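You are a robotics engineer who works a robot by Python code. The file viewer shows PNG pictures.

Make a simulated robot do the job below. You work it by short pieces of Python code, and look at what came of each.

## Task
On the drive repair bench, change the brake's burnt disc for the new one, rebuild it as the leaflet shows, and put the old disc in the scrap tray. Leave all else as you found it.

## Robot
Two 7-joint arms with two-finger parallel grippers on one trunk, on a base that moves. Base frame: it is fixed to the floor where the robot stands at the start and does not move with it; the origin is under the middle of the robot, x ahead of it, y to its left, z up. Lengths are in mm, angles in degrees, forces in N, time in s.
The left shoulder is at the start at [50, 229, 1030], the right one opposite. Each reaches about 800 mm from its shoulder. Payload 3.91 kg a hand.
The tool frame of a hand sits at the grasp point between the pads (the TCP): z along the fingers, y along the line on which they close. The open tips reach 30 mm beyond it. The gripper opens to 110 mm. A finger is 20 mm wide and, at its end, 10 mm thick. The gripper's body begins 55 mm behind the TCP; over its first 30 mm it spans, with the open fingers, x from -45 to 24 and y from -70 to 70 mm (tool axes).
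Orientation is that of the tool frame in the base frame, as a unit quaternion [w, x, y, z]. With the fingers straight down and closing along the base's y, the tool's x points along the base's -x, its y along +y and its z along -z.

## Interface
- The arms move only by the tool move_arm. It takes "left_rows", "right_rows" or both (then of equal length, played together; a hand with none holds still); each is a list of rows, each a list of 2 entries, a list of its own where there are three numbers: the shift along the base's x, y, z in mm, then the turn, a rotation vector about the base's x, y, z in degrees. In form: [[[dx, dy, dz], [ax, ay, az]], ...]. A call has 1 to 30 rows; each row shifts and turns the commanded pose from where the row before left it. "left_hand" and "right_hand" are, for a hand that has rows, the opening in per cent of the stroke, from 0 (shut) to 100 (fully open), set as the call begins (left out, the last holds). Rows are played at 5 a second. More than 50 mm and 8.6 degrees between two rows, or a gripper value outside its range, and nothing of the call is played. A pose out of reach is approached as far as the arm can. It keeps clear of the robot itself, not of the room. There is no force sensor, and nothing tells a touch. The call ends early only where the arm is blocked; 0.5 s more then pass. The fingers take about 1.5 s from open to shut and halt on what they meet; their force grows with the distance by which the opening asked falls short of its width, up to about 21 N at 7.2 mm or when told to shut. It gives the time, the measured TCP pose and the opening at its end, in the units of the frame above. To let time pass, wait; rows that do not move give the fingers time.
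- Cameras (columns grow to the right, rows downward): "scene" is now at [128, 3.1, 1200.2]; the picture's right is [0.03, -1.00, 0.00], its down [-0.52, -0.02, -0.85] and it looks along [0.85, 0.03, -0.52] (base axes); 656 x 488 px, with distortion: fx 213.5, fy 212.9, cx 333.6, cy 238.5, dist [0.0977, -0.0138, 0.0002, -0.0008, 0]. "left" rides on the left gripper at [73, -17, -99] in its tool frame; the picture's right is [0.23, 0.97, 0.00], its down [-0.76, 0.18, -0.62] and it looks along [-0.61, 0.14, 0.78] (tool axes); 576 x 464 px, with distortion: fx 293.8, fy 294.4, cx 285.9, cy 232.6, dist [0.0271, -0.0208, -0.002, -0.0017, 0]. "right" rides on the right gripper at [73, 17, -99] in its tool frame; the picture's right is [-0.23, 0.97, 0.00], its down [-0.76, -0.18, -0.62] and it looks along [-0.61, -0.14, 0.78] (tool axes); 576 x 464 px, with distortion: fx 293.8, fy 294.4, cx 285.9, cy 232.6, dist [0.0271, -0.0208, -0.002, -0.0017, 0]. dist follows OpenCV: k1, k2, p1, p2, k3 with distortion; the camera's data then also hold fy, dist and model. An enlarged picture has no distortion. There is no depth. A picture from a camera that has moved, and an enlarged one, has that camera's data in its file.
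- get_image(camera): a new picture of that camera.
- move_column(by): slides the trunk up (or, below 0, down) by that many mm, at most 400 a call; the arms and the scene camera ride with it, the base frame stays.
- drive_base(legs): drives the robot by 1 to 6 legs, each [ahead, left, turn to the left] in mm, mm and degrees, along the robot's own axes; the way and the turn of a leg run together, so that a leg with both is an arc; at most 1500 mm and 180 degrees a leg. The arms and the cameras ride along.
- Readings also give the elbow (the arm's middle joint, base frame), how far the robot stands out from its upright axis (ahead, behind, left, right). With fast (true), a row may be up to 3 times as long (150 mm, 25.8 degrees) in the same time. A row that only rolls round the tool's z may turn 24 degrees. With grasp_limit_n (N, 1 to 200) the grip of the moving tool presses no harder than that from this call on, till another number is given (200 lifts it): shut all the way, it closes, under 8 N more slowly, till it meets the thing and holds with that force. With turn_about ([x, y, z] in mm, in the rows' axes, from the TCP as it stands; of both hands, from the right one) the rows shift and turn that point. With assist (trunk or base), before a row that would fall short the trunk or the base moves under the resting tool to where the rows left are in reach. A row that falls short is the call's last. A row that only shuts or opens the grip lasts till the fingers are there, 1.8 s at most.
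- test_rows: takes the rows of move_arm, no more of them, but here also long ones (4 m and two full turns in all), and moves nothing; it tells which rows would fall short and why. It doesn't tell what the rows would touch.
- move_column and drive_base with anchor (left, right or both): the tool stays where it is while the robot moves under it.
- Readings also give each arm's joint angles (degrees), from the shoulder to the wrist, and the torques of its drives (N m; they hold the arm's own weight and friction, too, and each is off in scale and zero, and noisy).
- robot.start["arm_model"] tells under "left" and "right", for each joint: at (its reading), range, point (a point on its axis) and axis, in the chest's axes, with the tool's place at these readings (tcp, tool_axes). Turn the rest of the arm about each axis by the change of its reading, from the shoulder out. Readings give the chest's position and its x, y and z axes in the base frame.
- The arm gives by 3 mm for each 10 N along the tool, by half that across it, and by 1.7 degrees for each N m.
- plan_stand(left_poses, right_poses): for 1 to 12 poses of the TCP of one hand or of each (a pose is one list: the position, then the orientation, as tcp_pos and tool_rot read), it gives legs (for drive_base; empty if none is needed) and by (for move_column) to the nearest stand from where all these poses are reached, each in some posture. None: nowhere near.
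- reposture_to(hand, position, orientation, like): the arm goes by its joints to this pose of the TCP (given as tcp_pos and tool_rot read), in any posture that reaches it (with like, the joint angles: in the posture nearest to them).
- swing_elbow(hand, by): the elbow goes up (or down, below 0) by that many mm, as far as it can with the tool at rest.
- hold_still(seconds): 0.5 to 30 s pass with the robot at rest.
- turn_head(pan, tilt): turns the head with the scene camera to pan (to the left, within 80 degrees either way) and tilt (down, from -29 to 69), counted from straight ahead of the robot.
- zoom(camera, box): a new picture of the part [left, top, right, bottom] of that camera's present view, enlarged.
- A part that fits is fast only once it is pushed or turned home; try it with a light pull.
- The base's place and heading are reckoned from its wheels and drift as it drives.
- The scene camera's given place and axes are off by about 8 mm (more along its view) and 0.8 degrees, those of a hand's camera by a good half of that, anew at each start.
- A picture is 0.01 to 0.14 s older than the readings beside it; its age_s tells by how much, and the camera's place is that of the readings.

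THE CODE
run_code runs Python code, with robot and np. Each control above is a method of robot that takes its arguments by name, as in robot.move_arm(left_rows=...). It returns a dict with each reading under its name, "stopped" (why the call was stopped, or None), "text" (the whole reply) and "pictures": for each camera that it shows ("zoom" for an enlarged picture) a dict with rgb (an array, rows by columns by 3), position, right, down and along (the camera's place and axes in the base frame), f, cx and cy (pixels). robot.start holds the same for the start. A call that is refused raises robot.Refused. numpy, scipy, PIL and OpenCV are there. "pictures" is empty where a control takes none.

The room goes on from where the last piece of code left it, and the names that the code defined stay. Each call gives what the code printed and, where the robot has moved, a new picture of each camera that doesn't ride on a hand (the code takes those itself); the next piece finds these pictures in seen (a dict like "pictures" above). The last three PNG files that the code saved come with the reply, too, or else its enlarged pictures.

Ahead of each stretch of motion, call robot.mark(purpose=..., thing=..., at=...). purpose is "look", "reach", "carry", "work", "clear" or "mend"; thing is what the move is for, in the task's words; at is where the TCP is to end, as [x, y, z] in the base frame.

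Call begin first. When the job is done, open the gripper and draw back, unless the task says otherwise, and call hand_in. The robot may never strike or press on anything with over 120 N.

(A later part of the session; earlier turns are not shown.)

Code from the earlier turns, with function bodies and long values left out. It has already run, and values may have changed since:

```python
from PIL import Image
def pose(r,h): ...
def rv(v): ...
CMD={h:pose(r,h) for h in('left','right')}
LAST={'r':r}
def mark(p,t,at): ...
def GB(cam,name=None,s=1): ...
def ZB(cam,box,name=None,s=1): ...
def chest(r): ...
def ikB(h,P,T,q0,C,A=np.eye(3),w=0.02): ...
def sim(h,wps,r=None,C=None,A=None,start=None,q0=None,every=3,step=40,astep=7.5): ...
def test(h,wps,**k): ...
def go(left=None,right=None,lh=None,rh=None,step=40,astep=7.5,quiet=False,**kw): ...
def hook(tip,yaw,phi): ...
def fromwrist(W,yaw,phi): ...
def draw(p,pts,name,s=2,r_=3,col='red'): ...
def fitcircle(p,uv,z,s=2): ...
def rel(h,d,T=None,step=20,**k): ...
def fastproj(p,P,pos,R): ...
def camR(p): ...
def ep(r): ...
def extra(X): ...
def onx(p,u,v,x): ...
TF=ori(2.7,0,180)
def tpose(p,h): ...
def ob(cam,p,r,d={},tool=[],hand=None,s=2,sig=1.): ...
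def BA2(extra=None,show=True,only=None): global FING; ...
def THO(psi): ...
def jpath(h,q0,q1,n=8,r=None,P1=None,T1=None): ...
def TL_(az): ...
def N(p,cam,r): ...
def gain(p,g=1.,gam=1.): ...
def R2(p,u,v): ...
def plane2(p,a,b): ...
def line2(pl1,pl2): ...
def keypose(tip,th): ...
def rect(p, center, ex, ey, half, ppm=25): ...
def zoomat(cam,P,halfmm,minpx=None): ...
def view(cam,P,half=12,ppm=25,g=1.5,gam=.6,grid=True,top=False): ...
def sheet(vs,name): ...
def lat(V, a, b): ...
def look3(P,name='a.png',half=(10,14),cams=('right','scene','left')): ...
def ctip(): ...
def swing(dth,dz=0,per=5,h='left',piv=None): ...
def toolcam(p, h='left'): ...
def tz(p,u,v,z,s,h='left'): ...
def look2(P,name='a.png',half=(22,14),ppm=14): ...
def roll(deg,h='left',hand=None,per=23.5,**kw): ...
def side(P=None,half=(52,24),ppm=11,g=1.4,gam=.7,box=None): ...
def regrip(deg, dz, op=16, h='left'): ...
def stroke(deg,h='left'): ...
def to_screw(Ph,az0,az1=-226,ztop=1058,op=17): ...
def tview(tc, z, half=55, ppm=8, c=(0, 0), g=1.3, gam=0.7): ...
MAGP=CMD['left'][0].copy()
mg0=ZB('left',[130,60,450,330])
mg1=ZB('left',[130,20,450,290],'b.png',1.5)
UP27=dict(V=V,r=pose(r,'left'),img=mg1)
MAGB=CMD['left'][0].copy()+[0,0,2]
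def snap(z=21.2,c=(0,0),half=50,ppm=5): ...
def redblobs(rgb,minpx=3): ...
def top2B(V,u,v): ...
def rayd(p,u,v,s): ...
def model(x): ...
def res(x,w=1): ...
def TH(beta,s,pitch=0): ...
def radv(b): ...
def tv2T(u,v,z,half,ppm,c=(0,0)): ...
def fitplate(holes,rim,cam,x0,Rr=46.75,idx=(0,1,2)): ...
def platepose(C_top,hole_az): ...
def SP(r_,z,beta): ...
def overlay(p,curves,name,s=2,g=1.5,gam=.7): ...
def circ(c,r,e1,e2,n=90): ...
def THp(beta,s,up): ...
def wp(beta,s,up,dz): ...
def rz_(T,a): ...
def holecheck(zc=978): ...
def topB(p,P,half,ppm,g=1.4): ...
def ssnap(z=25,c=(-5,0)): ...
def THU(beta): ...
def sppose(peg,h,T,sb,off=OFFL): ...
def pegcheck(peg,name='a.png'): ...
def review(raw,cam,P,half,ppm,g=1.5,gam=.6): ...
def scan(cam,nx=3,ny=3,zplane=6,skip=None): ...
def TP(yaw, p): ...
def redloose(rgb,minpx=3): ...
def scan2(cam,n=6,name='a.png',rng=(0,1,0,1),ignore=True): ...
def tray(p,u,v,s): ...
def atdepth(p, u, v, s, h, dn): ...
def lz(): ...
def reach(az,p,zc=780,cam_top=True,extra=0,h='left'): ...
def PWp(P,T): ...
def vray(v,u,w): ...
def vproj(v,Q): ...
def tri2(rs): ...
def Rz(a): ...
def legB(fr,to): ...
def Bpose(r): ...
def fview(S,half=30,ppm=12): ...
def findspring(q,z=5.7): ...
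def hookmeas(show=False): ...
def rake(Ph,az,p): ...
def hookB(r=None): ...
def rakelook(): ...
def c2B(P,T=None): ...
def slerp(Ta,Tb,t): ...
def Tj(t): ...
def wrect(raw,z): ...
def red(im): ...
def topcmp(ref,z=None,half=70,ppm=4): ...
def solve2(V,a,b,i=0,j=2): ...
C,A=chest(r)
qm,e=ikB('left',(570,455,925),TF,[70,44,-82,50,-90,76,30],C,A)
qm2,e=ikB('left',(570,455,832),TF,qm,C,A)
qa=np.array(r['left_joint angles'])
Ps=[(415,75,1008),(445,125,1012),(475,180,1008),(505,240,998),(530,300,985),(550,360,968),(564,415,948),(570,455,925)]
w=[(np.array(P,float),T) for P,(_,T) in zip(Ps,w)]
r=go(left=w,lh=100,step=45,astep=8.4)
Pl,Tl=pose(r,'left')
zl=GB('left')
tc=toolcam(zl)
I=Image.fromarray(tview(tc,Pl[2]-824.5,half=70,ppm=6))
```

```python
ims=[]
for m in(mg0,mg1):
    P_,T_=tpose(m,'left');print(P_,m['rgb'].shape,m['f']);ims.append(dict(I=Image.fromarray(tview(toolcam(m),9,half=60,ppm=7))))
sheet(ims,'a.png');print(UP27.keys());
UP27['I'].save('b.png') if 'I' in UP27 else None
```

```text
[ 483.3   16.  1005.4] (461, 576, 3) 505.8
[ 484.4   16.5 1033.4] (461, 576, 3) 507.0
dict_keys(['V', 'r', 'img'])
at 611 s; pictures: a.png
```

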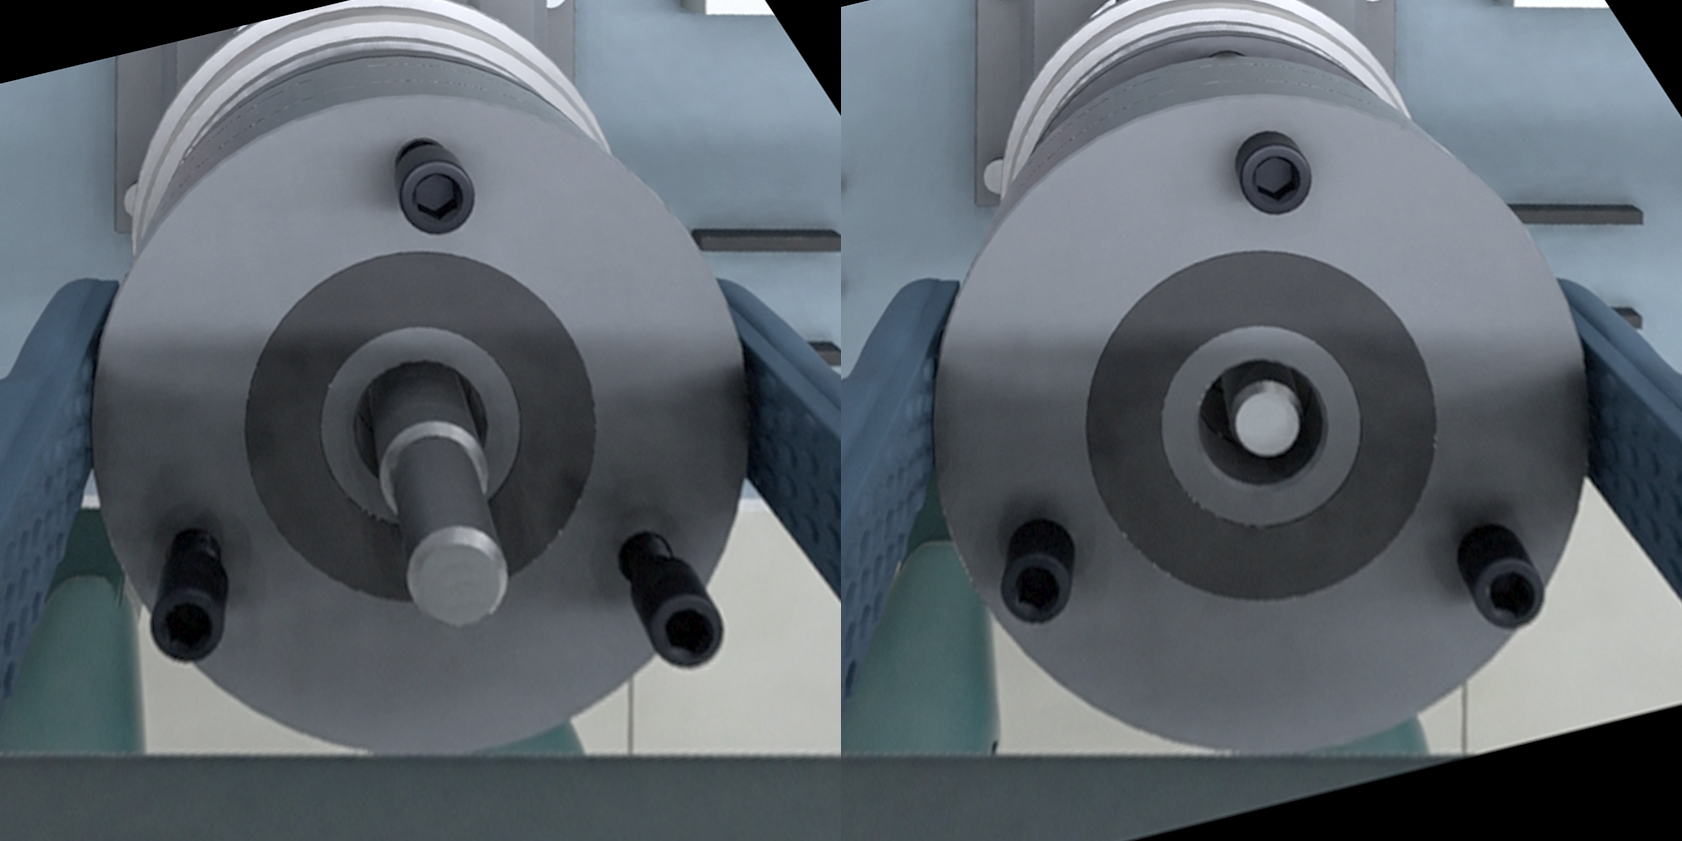

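```python
P=CMD['left'][0]
r=go(left=[(P+[-3.3,-1.2,-20],None,15),(P+[-3.3,-1.2,-44.5],None,12)])
def magsnap(z=9,ppm=7):
    raw=ZB('left',[120,50,455,318]);return dict(I=Image.fromarray(tview(toolcam(raw),z,half=60,ppm=ppm)),raw=raw)
m2=magsnap();sheet([m2,ims[1]],'a.png')
```

```text
left P [565.7 452.8 835.8] err [-1.  -1.   0.3] rot [ 0.1 -0.2  0.1] gap 109.7 q [  69.   34. -105.   32.  -76.   61.   -1.]
at 612 s; pictures: scene, a.png
```

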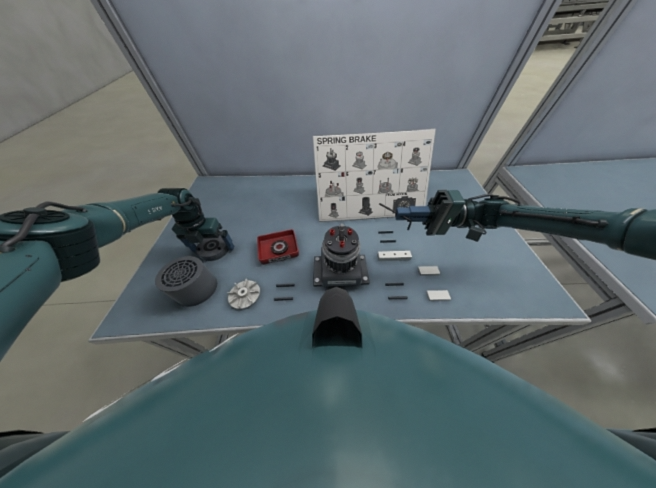

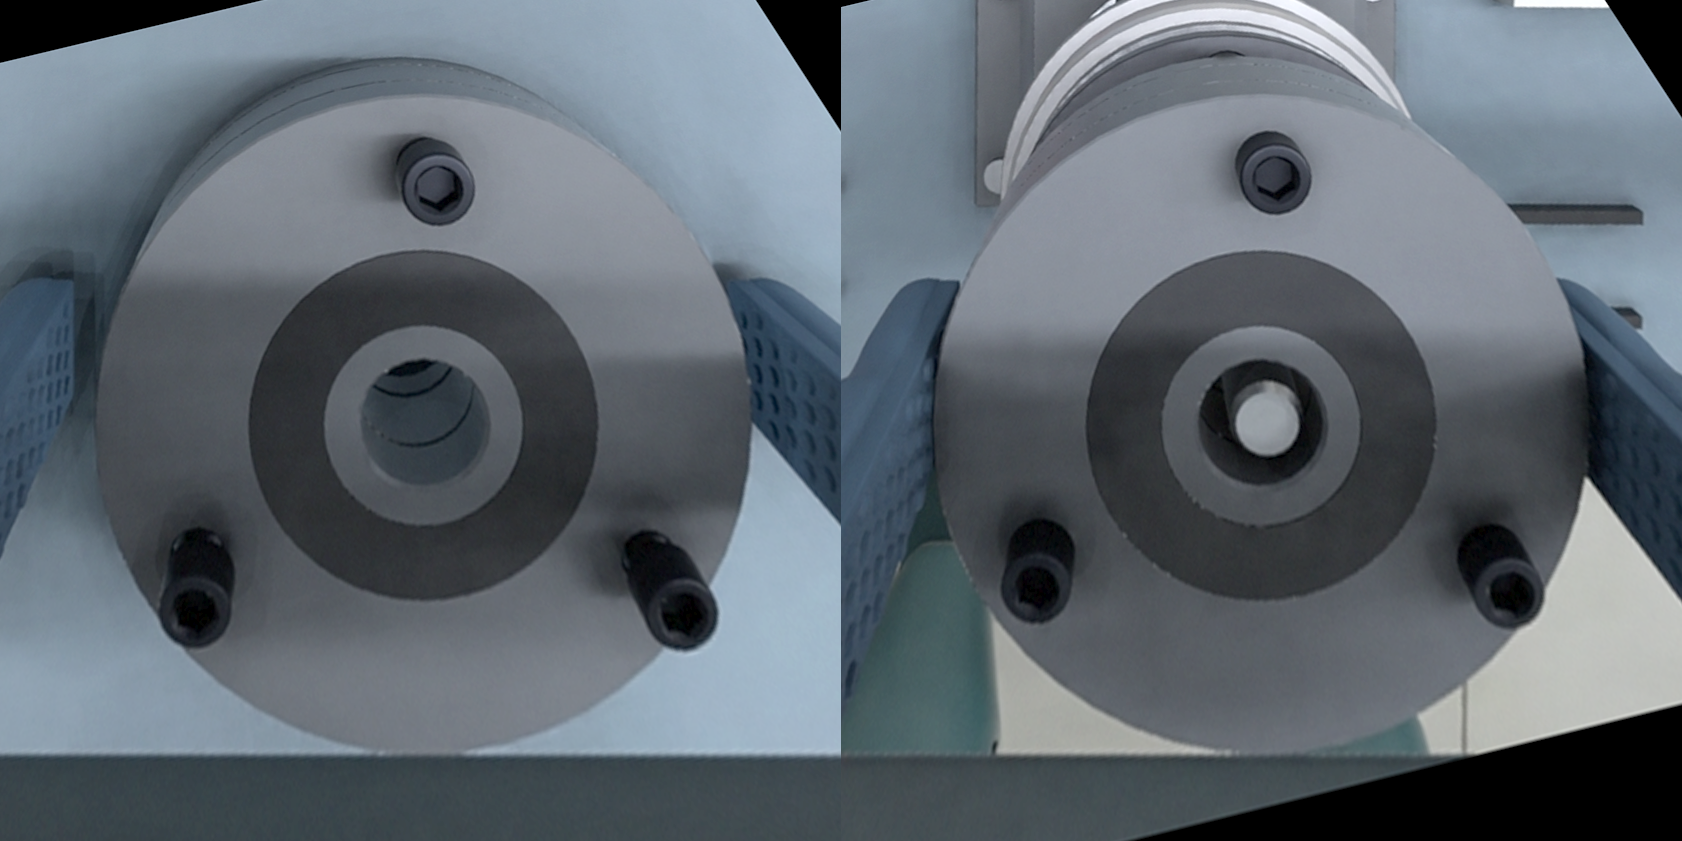

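```python
r=go(left=[(None,None)],lh=0,grasp_limit_n=200)
mark('carry','magnet body',MAGP)
r=rel('left',[0,0,25],step=10)
m3=magsnap();sheet([m3,ims[1]],'a.png')
```

```text
left P [565.6 452.4 835.7] err [-1.1 -1.4  0.2] rot [-0.  -0.2 -0.1] gap 93.9 q [  69.   34. -105.   32.  -76.   61.   -1.]
left P [566.6 455.3 862. ] err [-0.1  1.5  1.5] rot [-0.1 -0.1 -0.1] gap 93.9 q [  73.   38. -106.   40.  -78.   62.    3.]
at 615 s; pictures: scene, a.png
```

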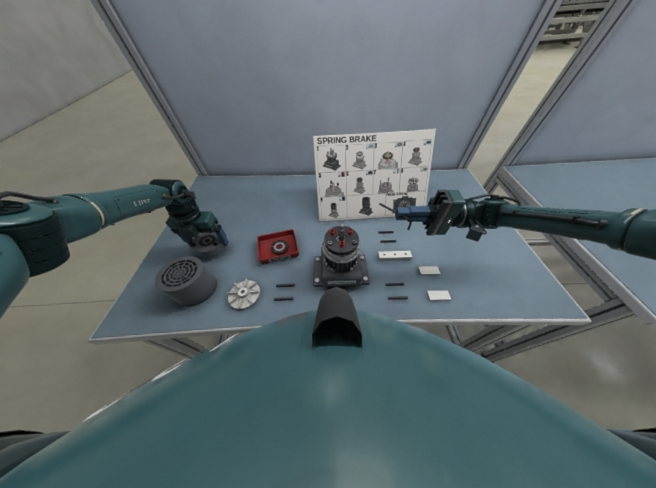

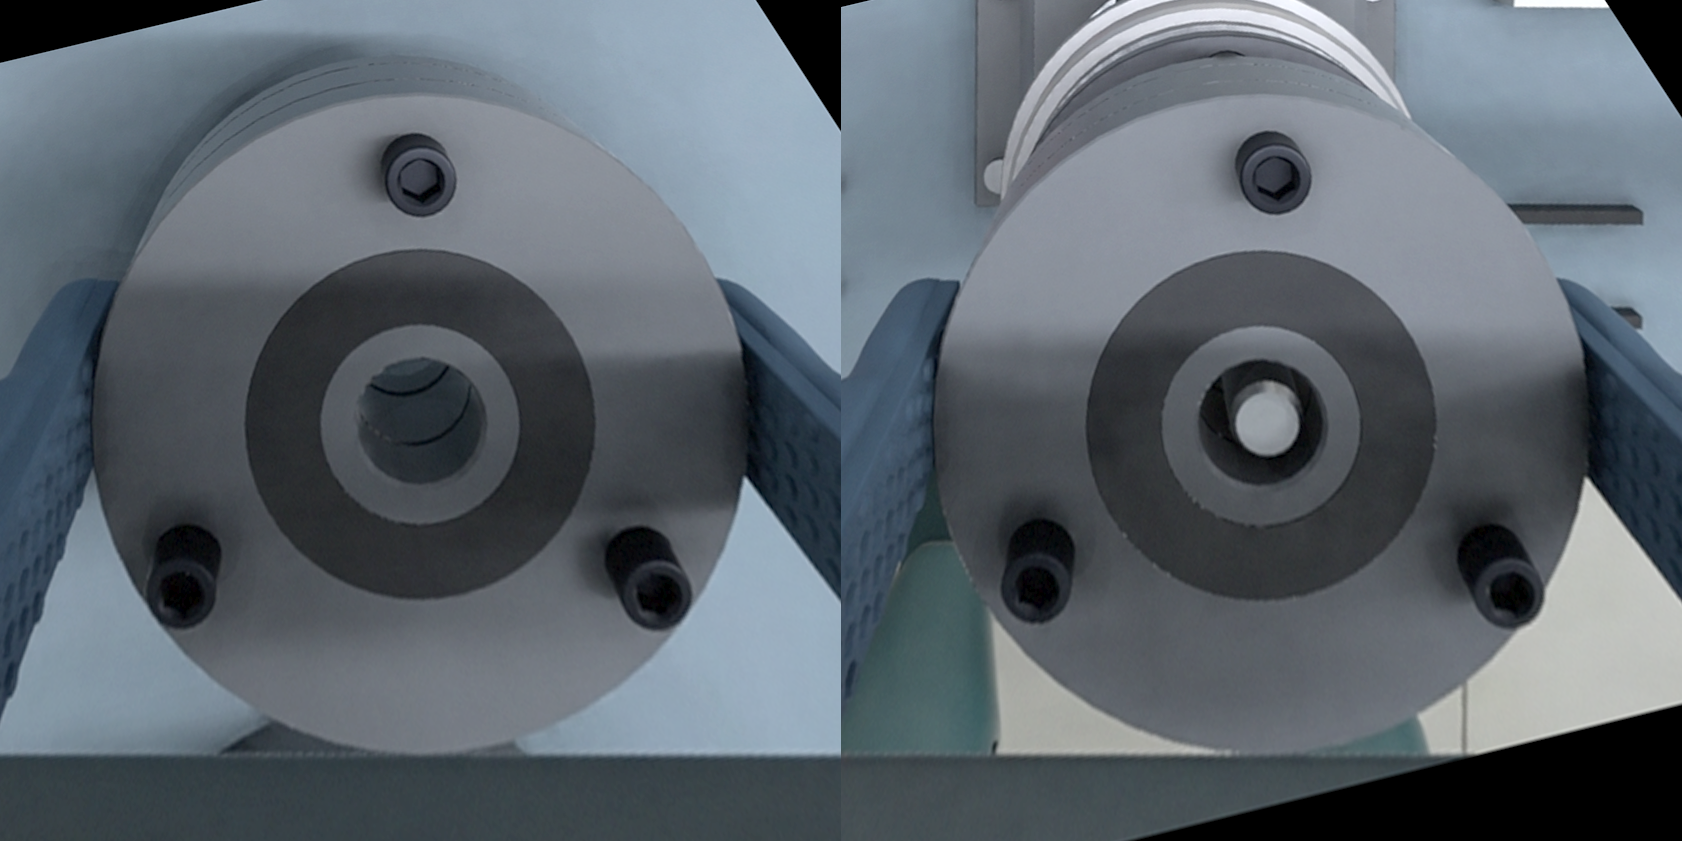

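```python
w=[((560,420,930),TF,22),((510,170,1050),TF,32),((490,70,1075),TF,25),((MAGP[0],MAGP[1],1070),TF,15)]
test('left',[x[:2] for x in w])
r=go(left=w)
m4=magsnap();sv=view('right',[483,15,1015.],(56,42),ppm=9)
sheet([m4,sv],'a.png');print(r['left_joint torques'])
```

```text
every row is in reach
left P [ 483.9   19.9 1070.6] err [-0.3  1.6  0.6] rot [-0.1 -0.1 -0.1] gap 93.9 q [  98.    9. -102.   81.  -80.   80.   72.]
[22.82, 2.02, 8.47, -0.98, 0.11, -0.08, 0.1]
at 620 s; pictures: scene, a.png
```

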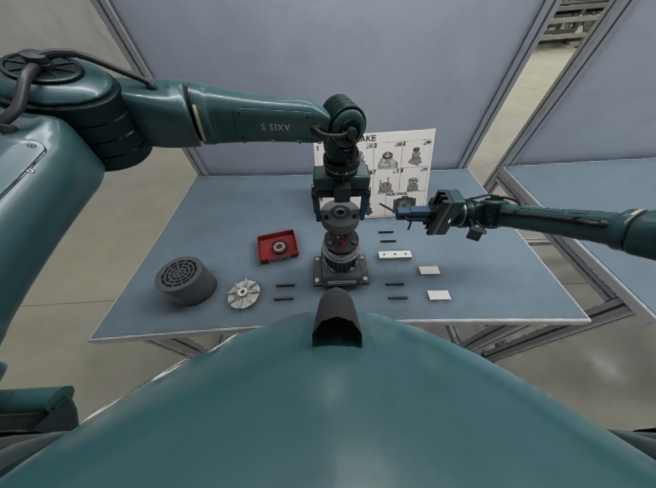

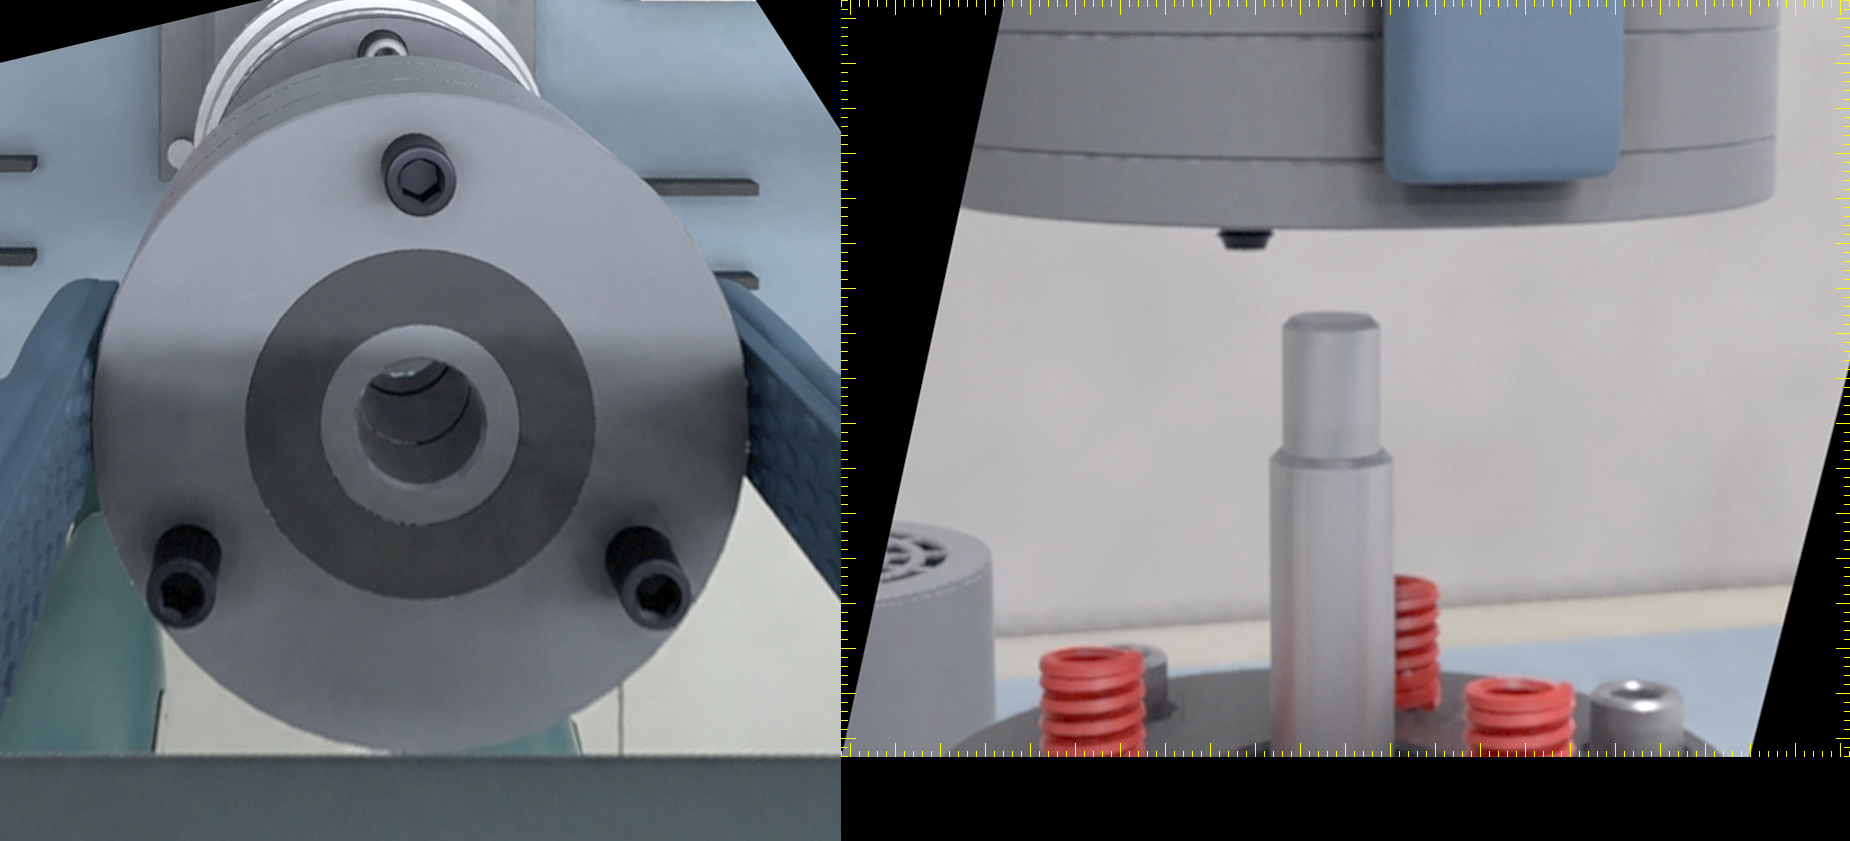

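```python
P=CMD['left'][0]
r=go(left=[(P+[-1.3,-3.3,-7],None,7),(P+[-1.3,-3.3,-37],None,8)])
m5=magsnap();sheet([m5,ims[1]],'a.png')
sv=view('right',[483,15,988.],(56,28),ppm=14);sheet([sv],'b.png');print(r['left_joint torques'])
```

```text
left P [ 482.8   14.  1034. ] err [-0.1 -1.   1. ] rot [-0.1 -0.1 -0.1] gap 93.9 q [  95.    8. -105.   80.  -83.   77.   73.]
[22.24, 0.79, 8.03, -1.27, 0.03, -0.09, 0.03]
at 622 s; pictures: scene, a.png, b.png
```

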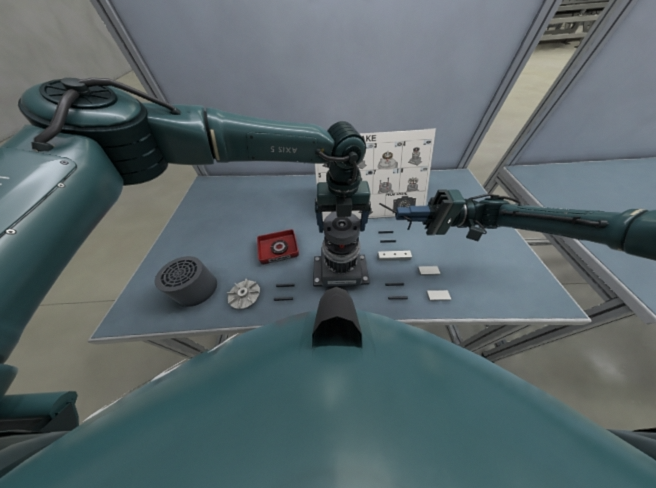

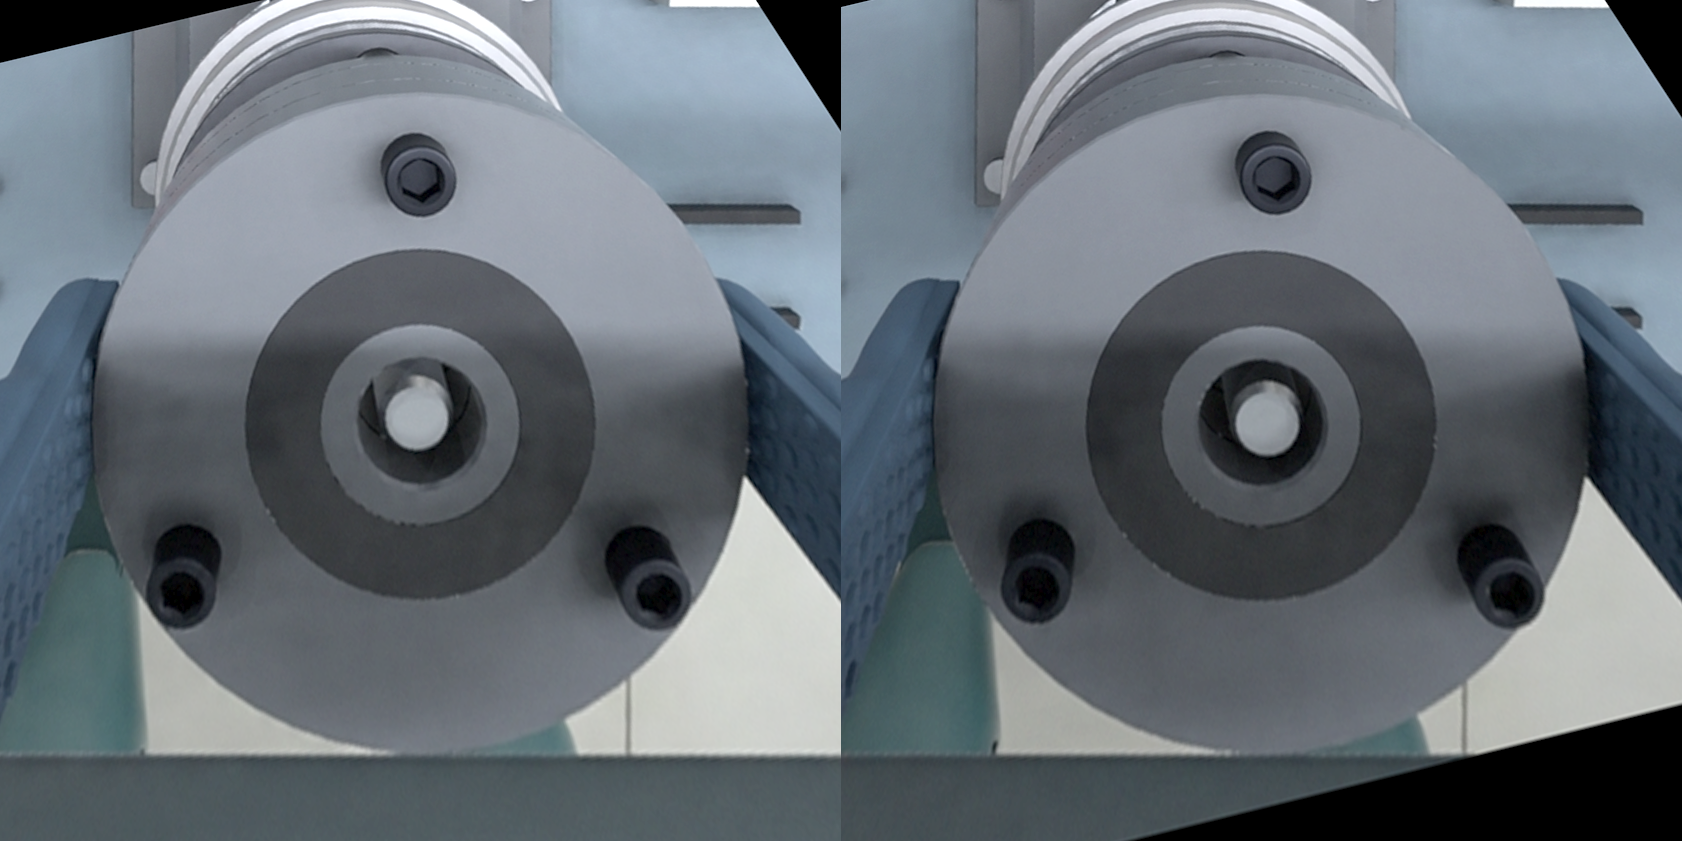

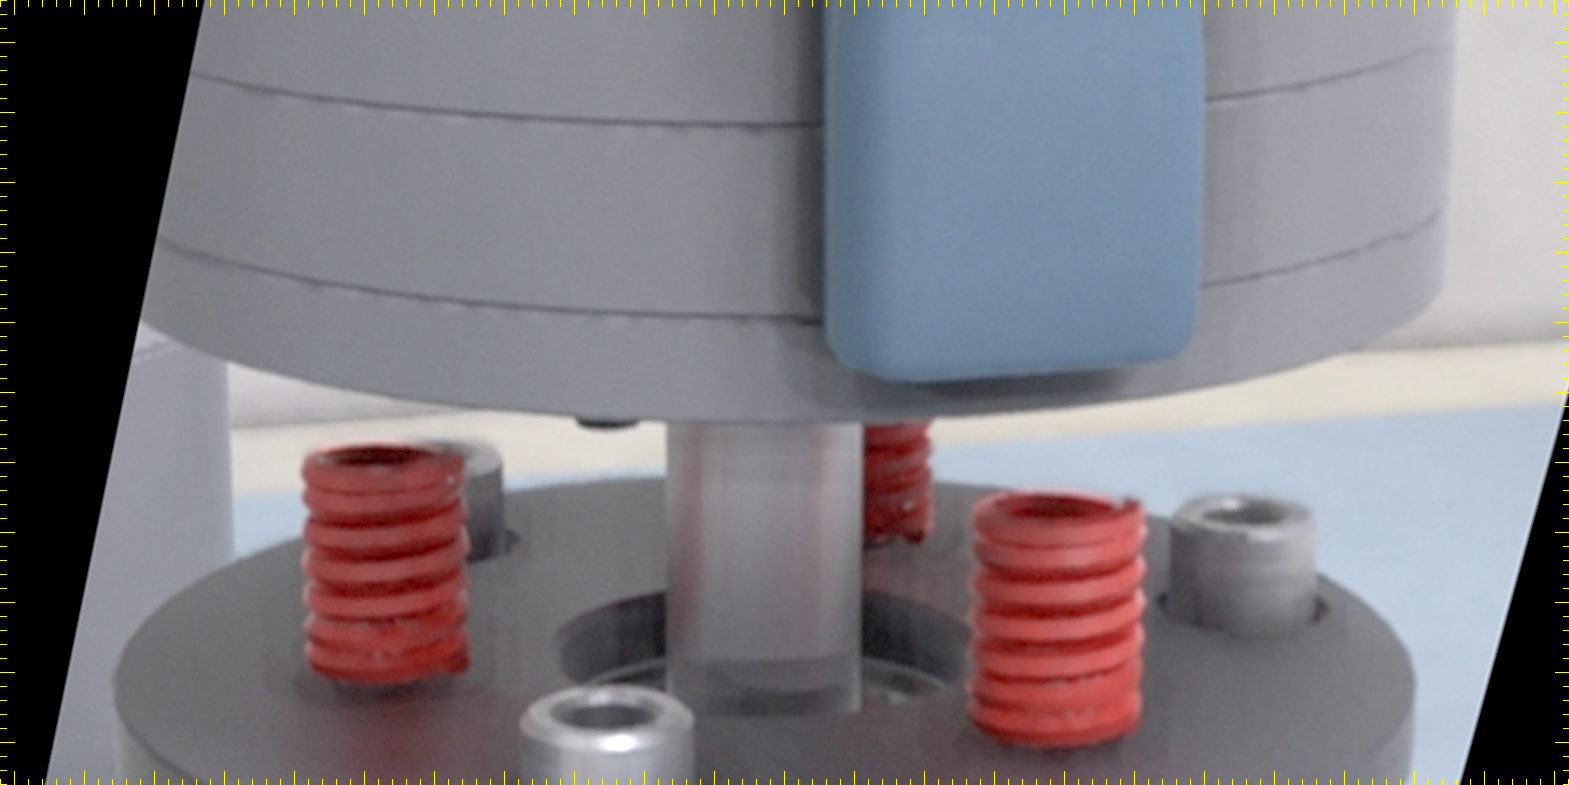

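```python
P=CMD['left'][0]
r=go(left=[(P+[-1.0,.4,-8],None,5),(P+[-1.0,.4,-19],None,3)])
m6=magsnap();ims0=dict(I=Image.fromarray(tview(toolcam(mg0),9,half=60,ppm=7)));sheet([m6,ims0],'a.png')
sv=view('right',[483,15,978.],(56,22),ppm=14);sheet([sv],'b.png');print(r['left_joint torques'])
```

```text
left P [ 481.3   16.4 1012.3] err [-0.5  1.  -1.7] rot [-0.1 -0.1 -0.1] gap 93.9 q [  93.    8. -106.   80.  -85.   75.   74.]
[22.37, 1.68, 8.25, -1.3, 0.14, -0.07, 0.08]
at 624 s; pictures: scene, a.png, b.png
```

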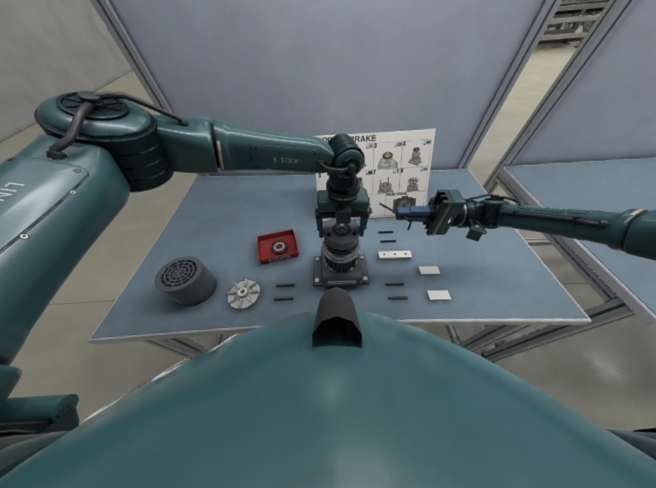

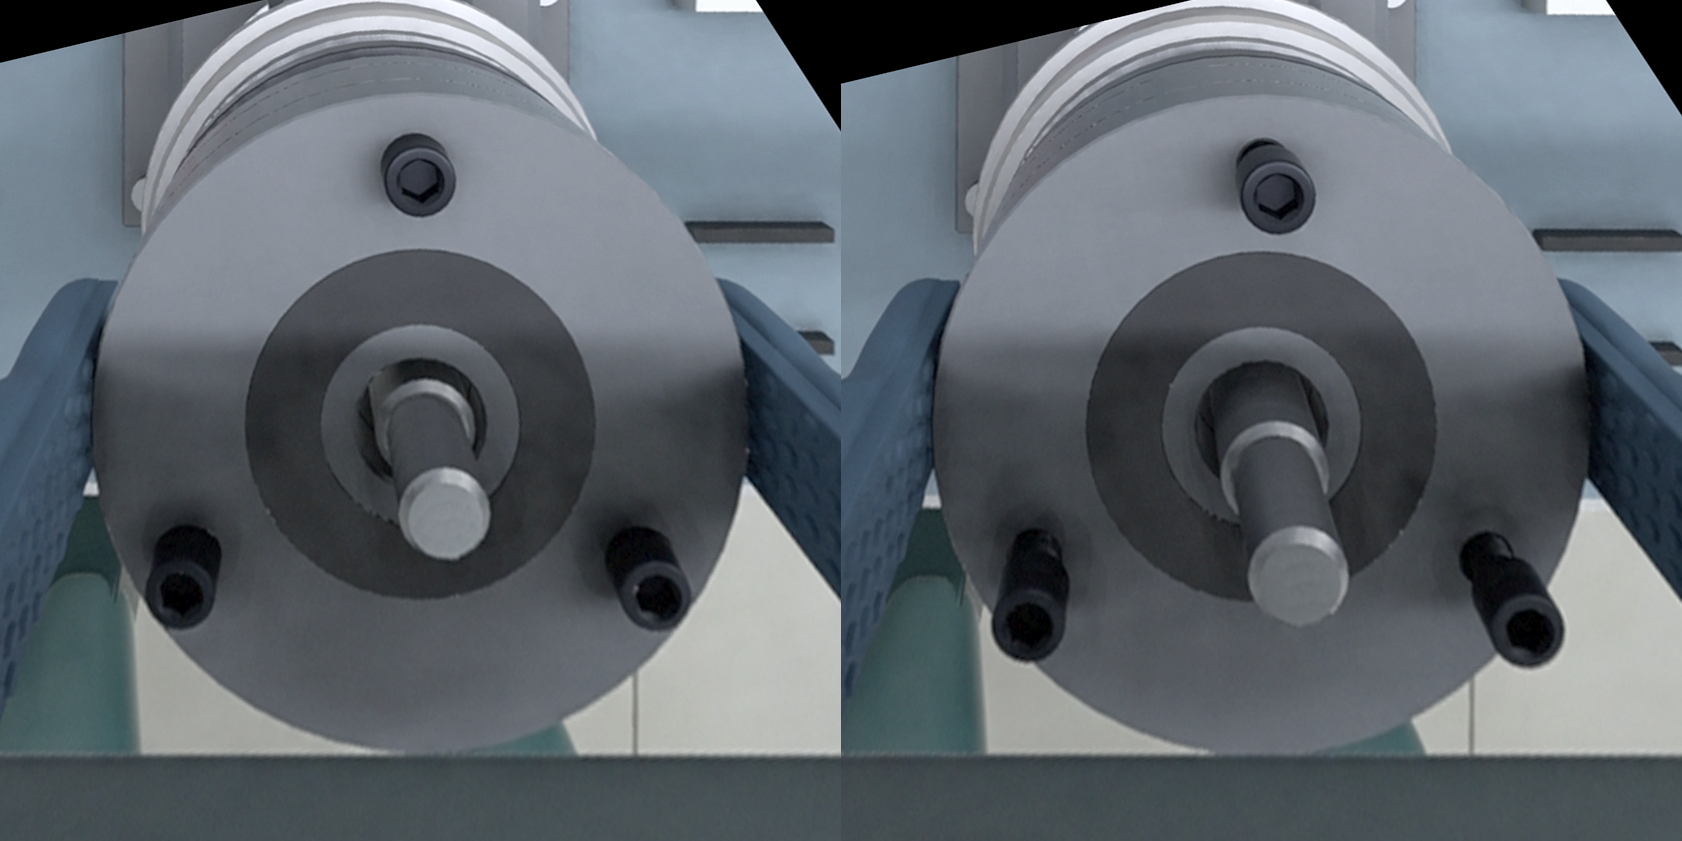

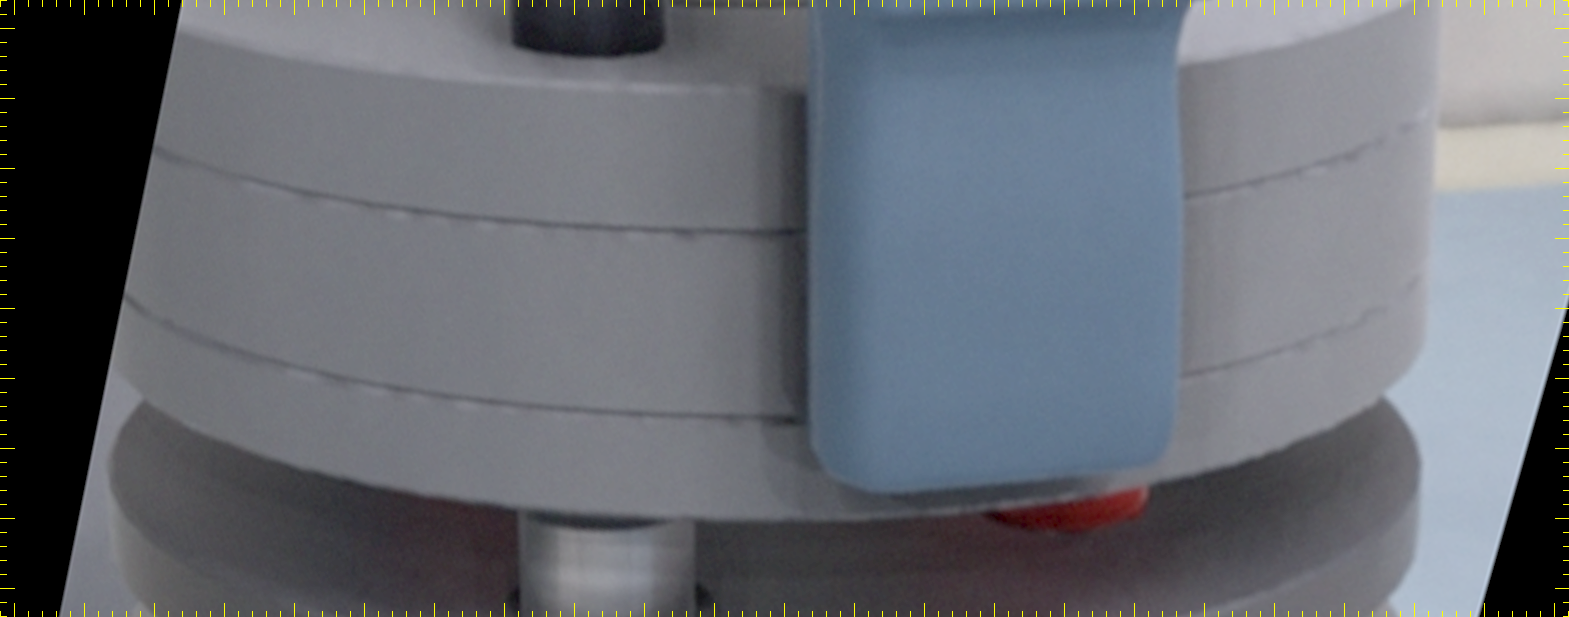

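```python
r=rel('left',[.4,-.2,-7.5],step=2)
m7=magsnap();sheet([m7,ims0],'a.png')
sv=view('right',[483,15,988.],(56,28),ppm=14);sheet([sv],'b.png');print(r['left_joint torques'])
```

```text
left P [ 482.4   14.6 1005.9] err [ 0.2 -0.6 -0.6] rot [ 0.   0.  -0.2] gap 93.9 q [  92.    7. -106.   80.  -85.   75.   73.]
[22.44, 0.98, 7.99, -1.38, -0.19, -0.09, 0.18]
at 625 s; pictures: scene, a.png, b.png
```

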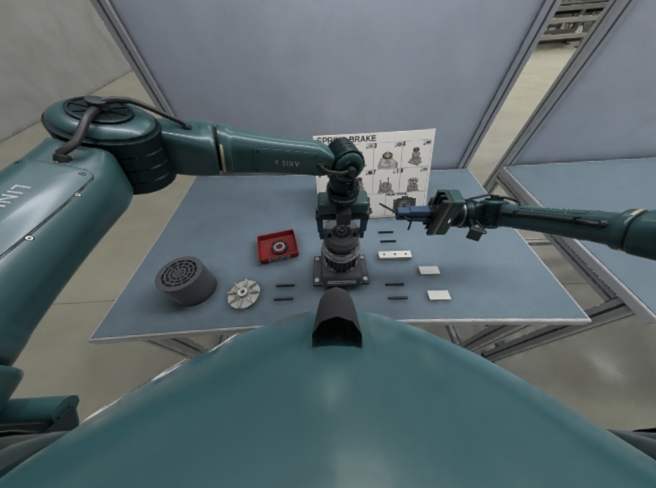

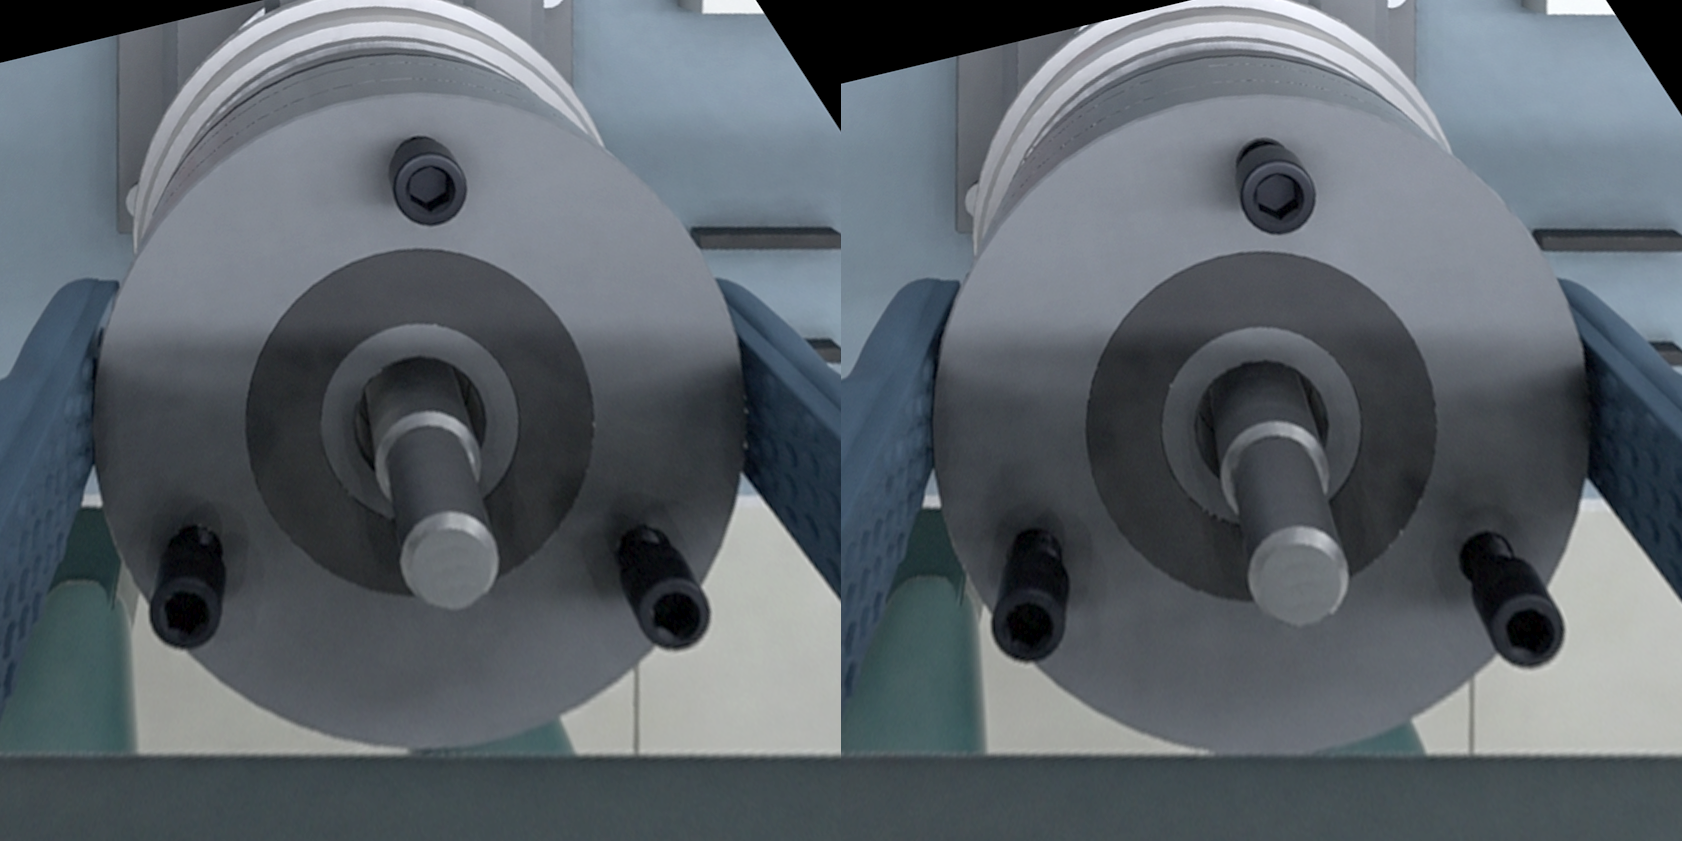

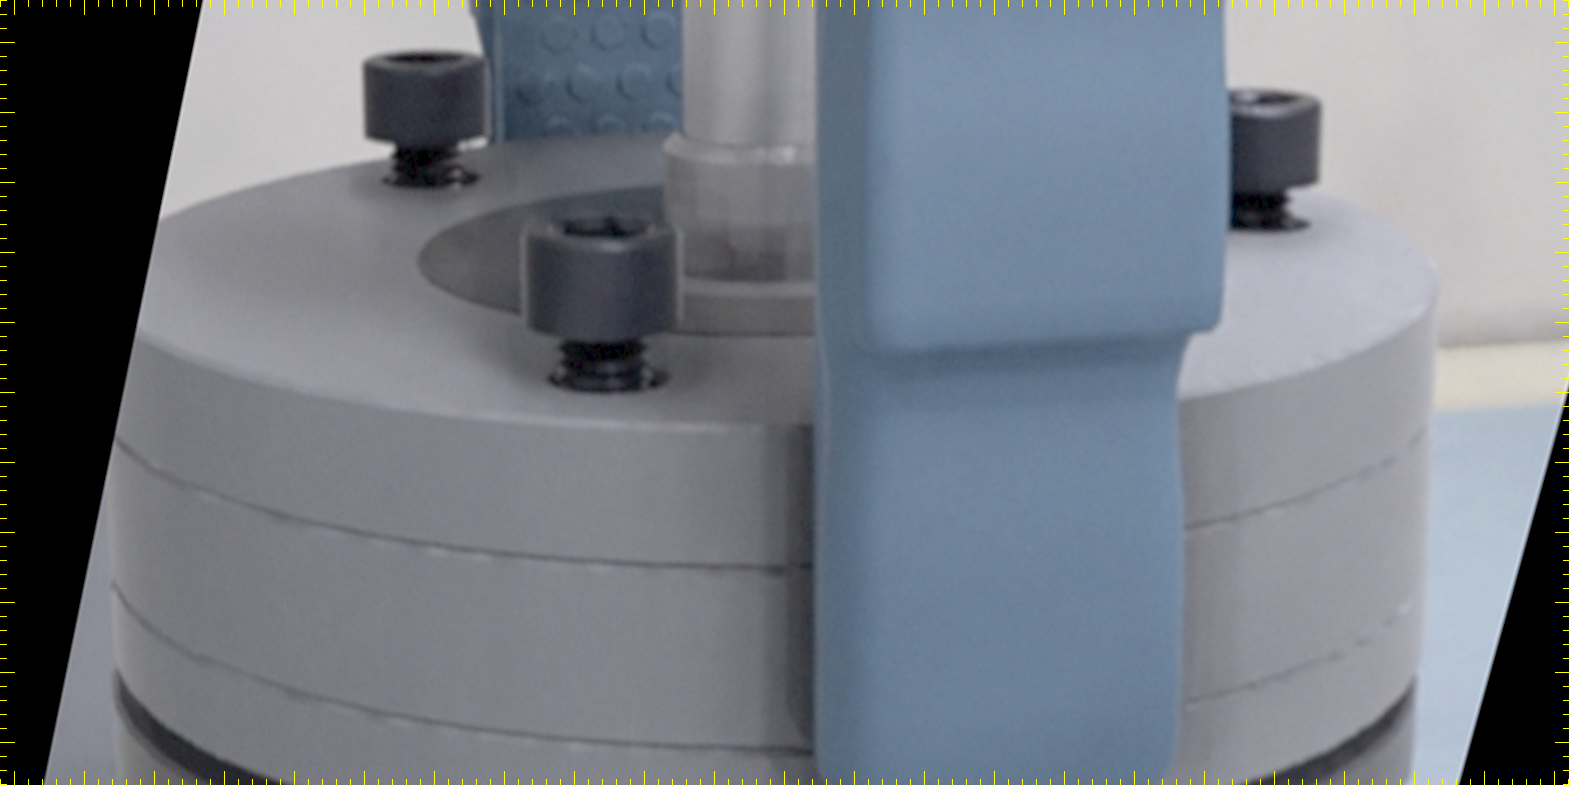

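```python
r=rel('left',[0,.3,-2.5],step=1.5)
m8=magsnap();sheet([m8,ims0],'a.png')
sv=view('right',[483,15,984.],(56,32),ppm=14);sheet([sv],'b.png');print(r['left_joint torques'])
```

```text
left P [ 480.9   14.8 1005.2] err [-1.3 -0.7  1.2] rot [-0.1 -0.1 -0.1] gap 93.9 q [  92.    8. -106.   80.  -85.   75.   74.]
[20.68, 1.27, 7.65, -0.8, 0.16, -0.17, -0.03]
at 625 s; pictures: scene, a.png, b.png
```

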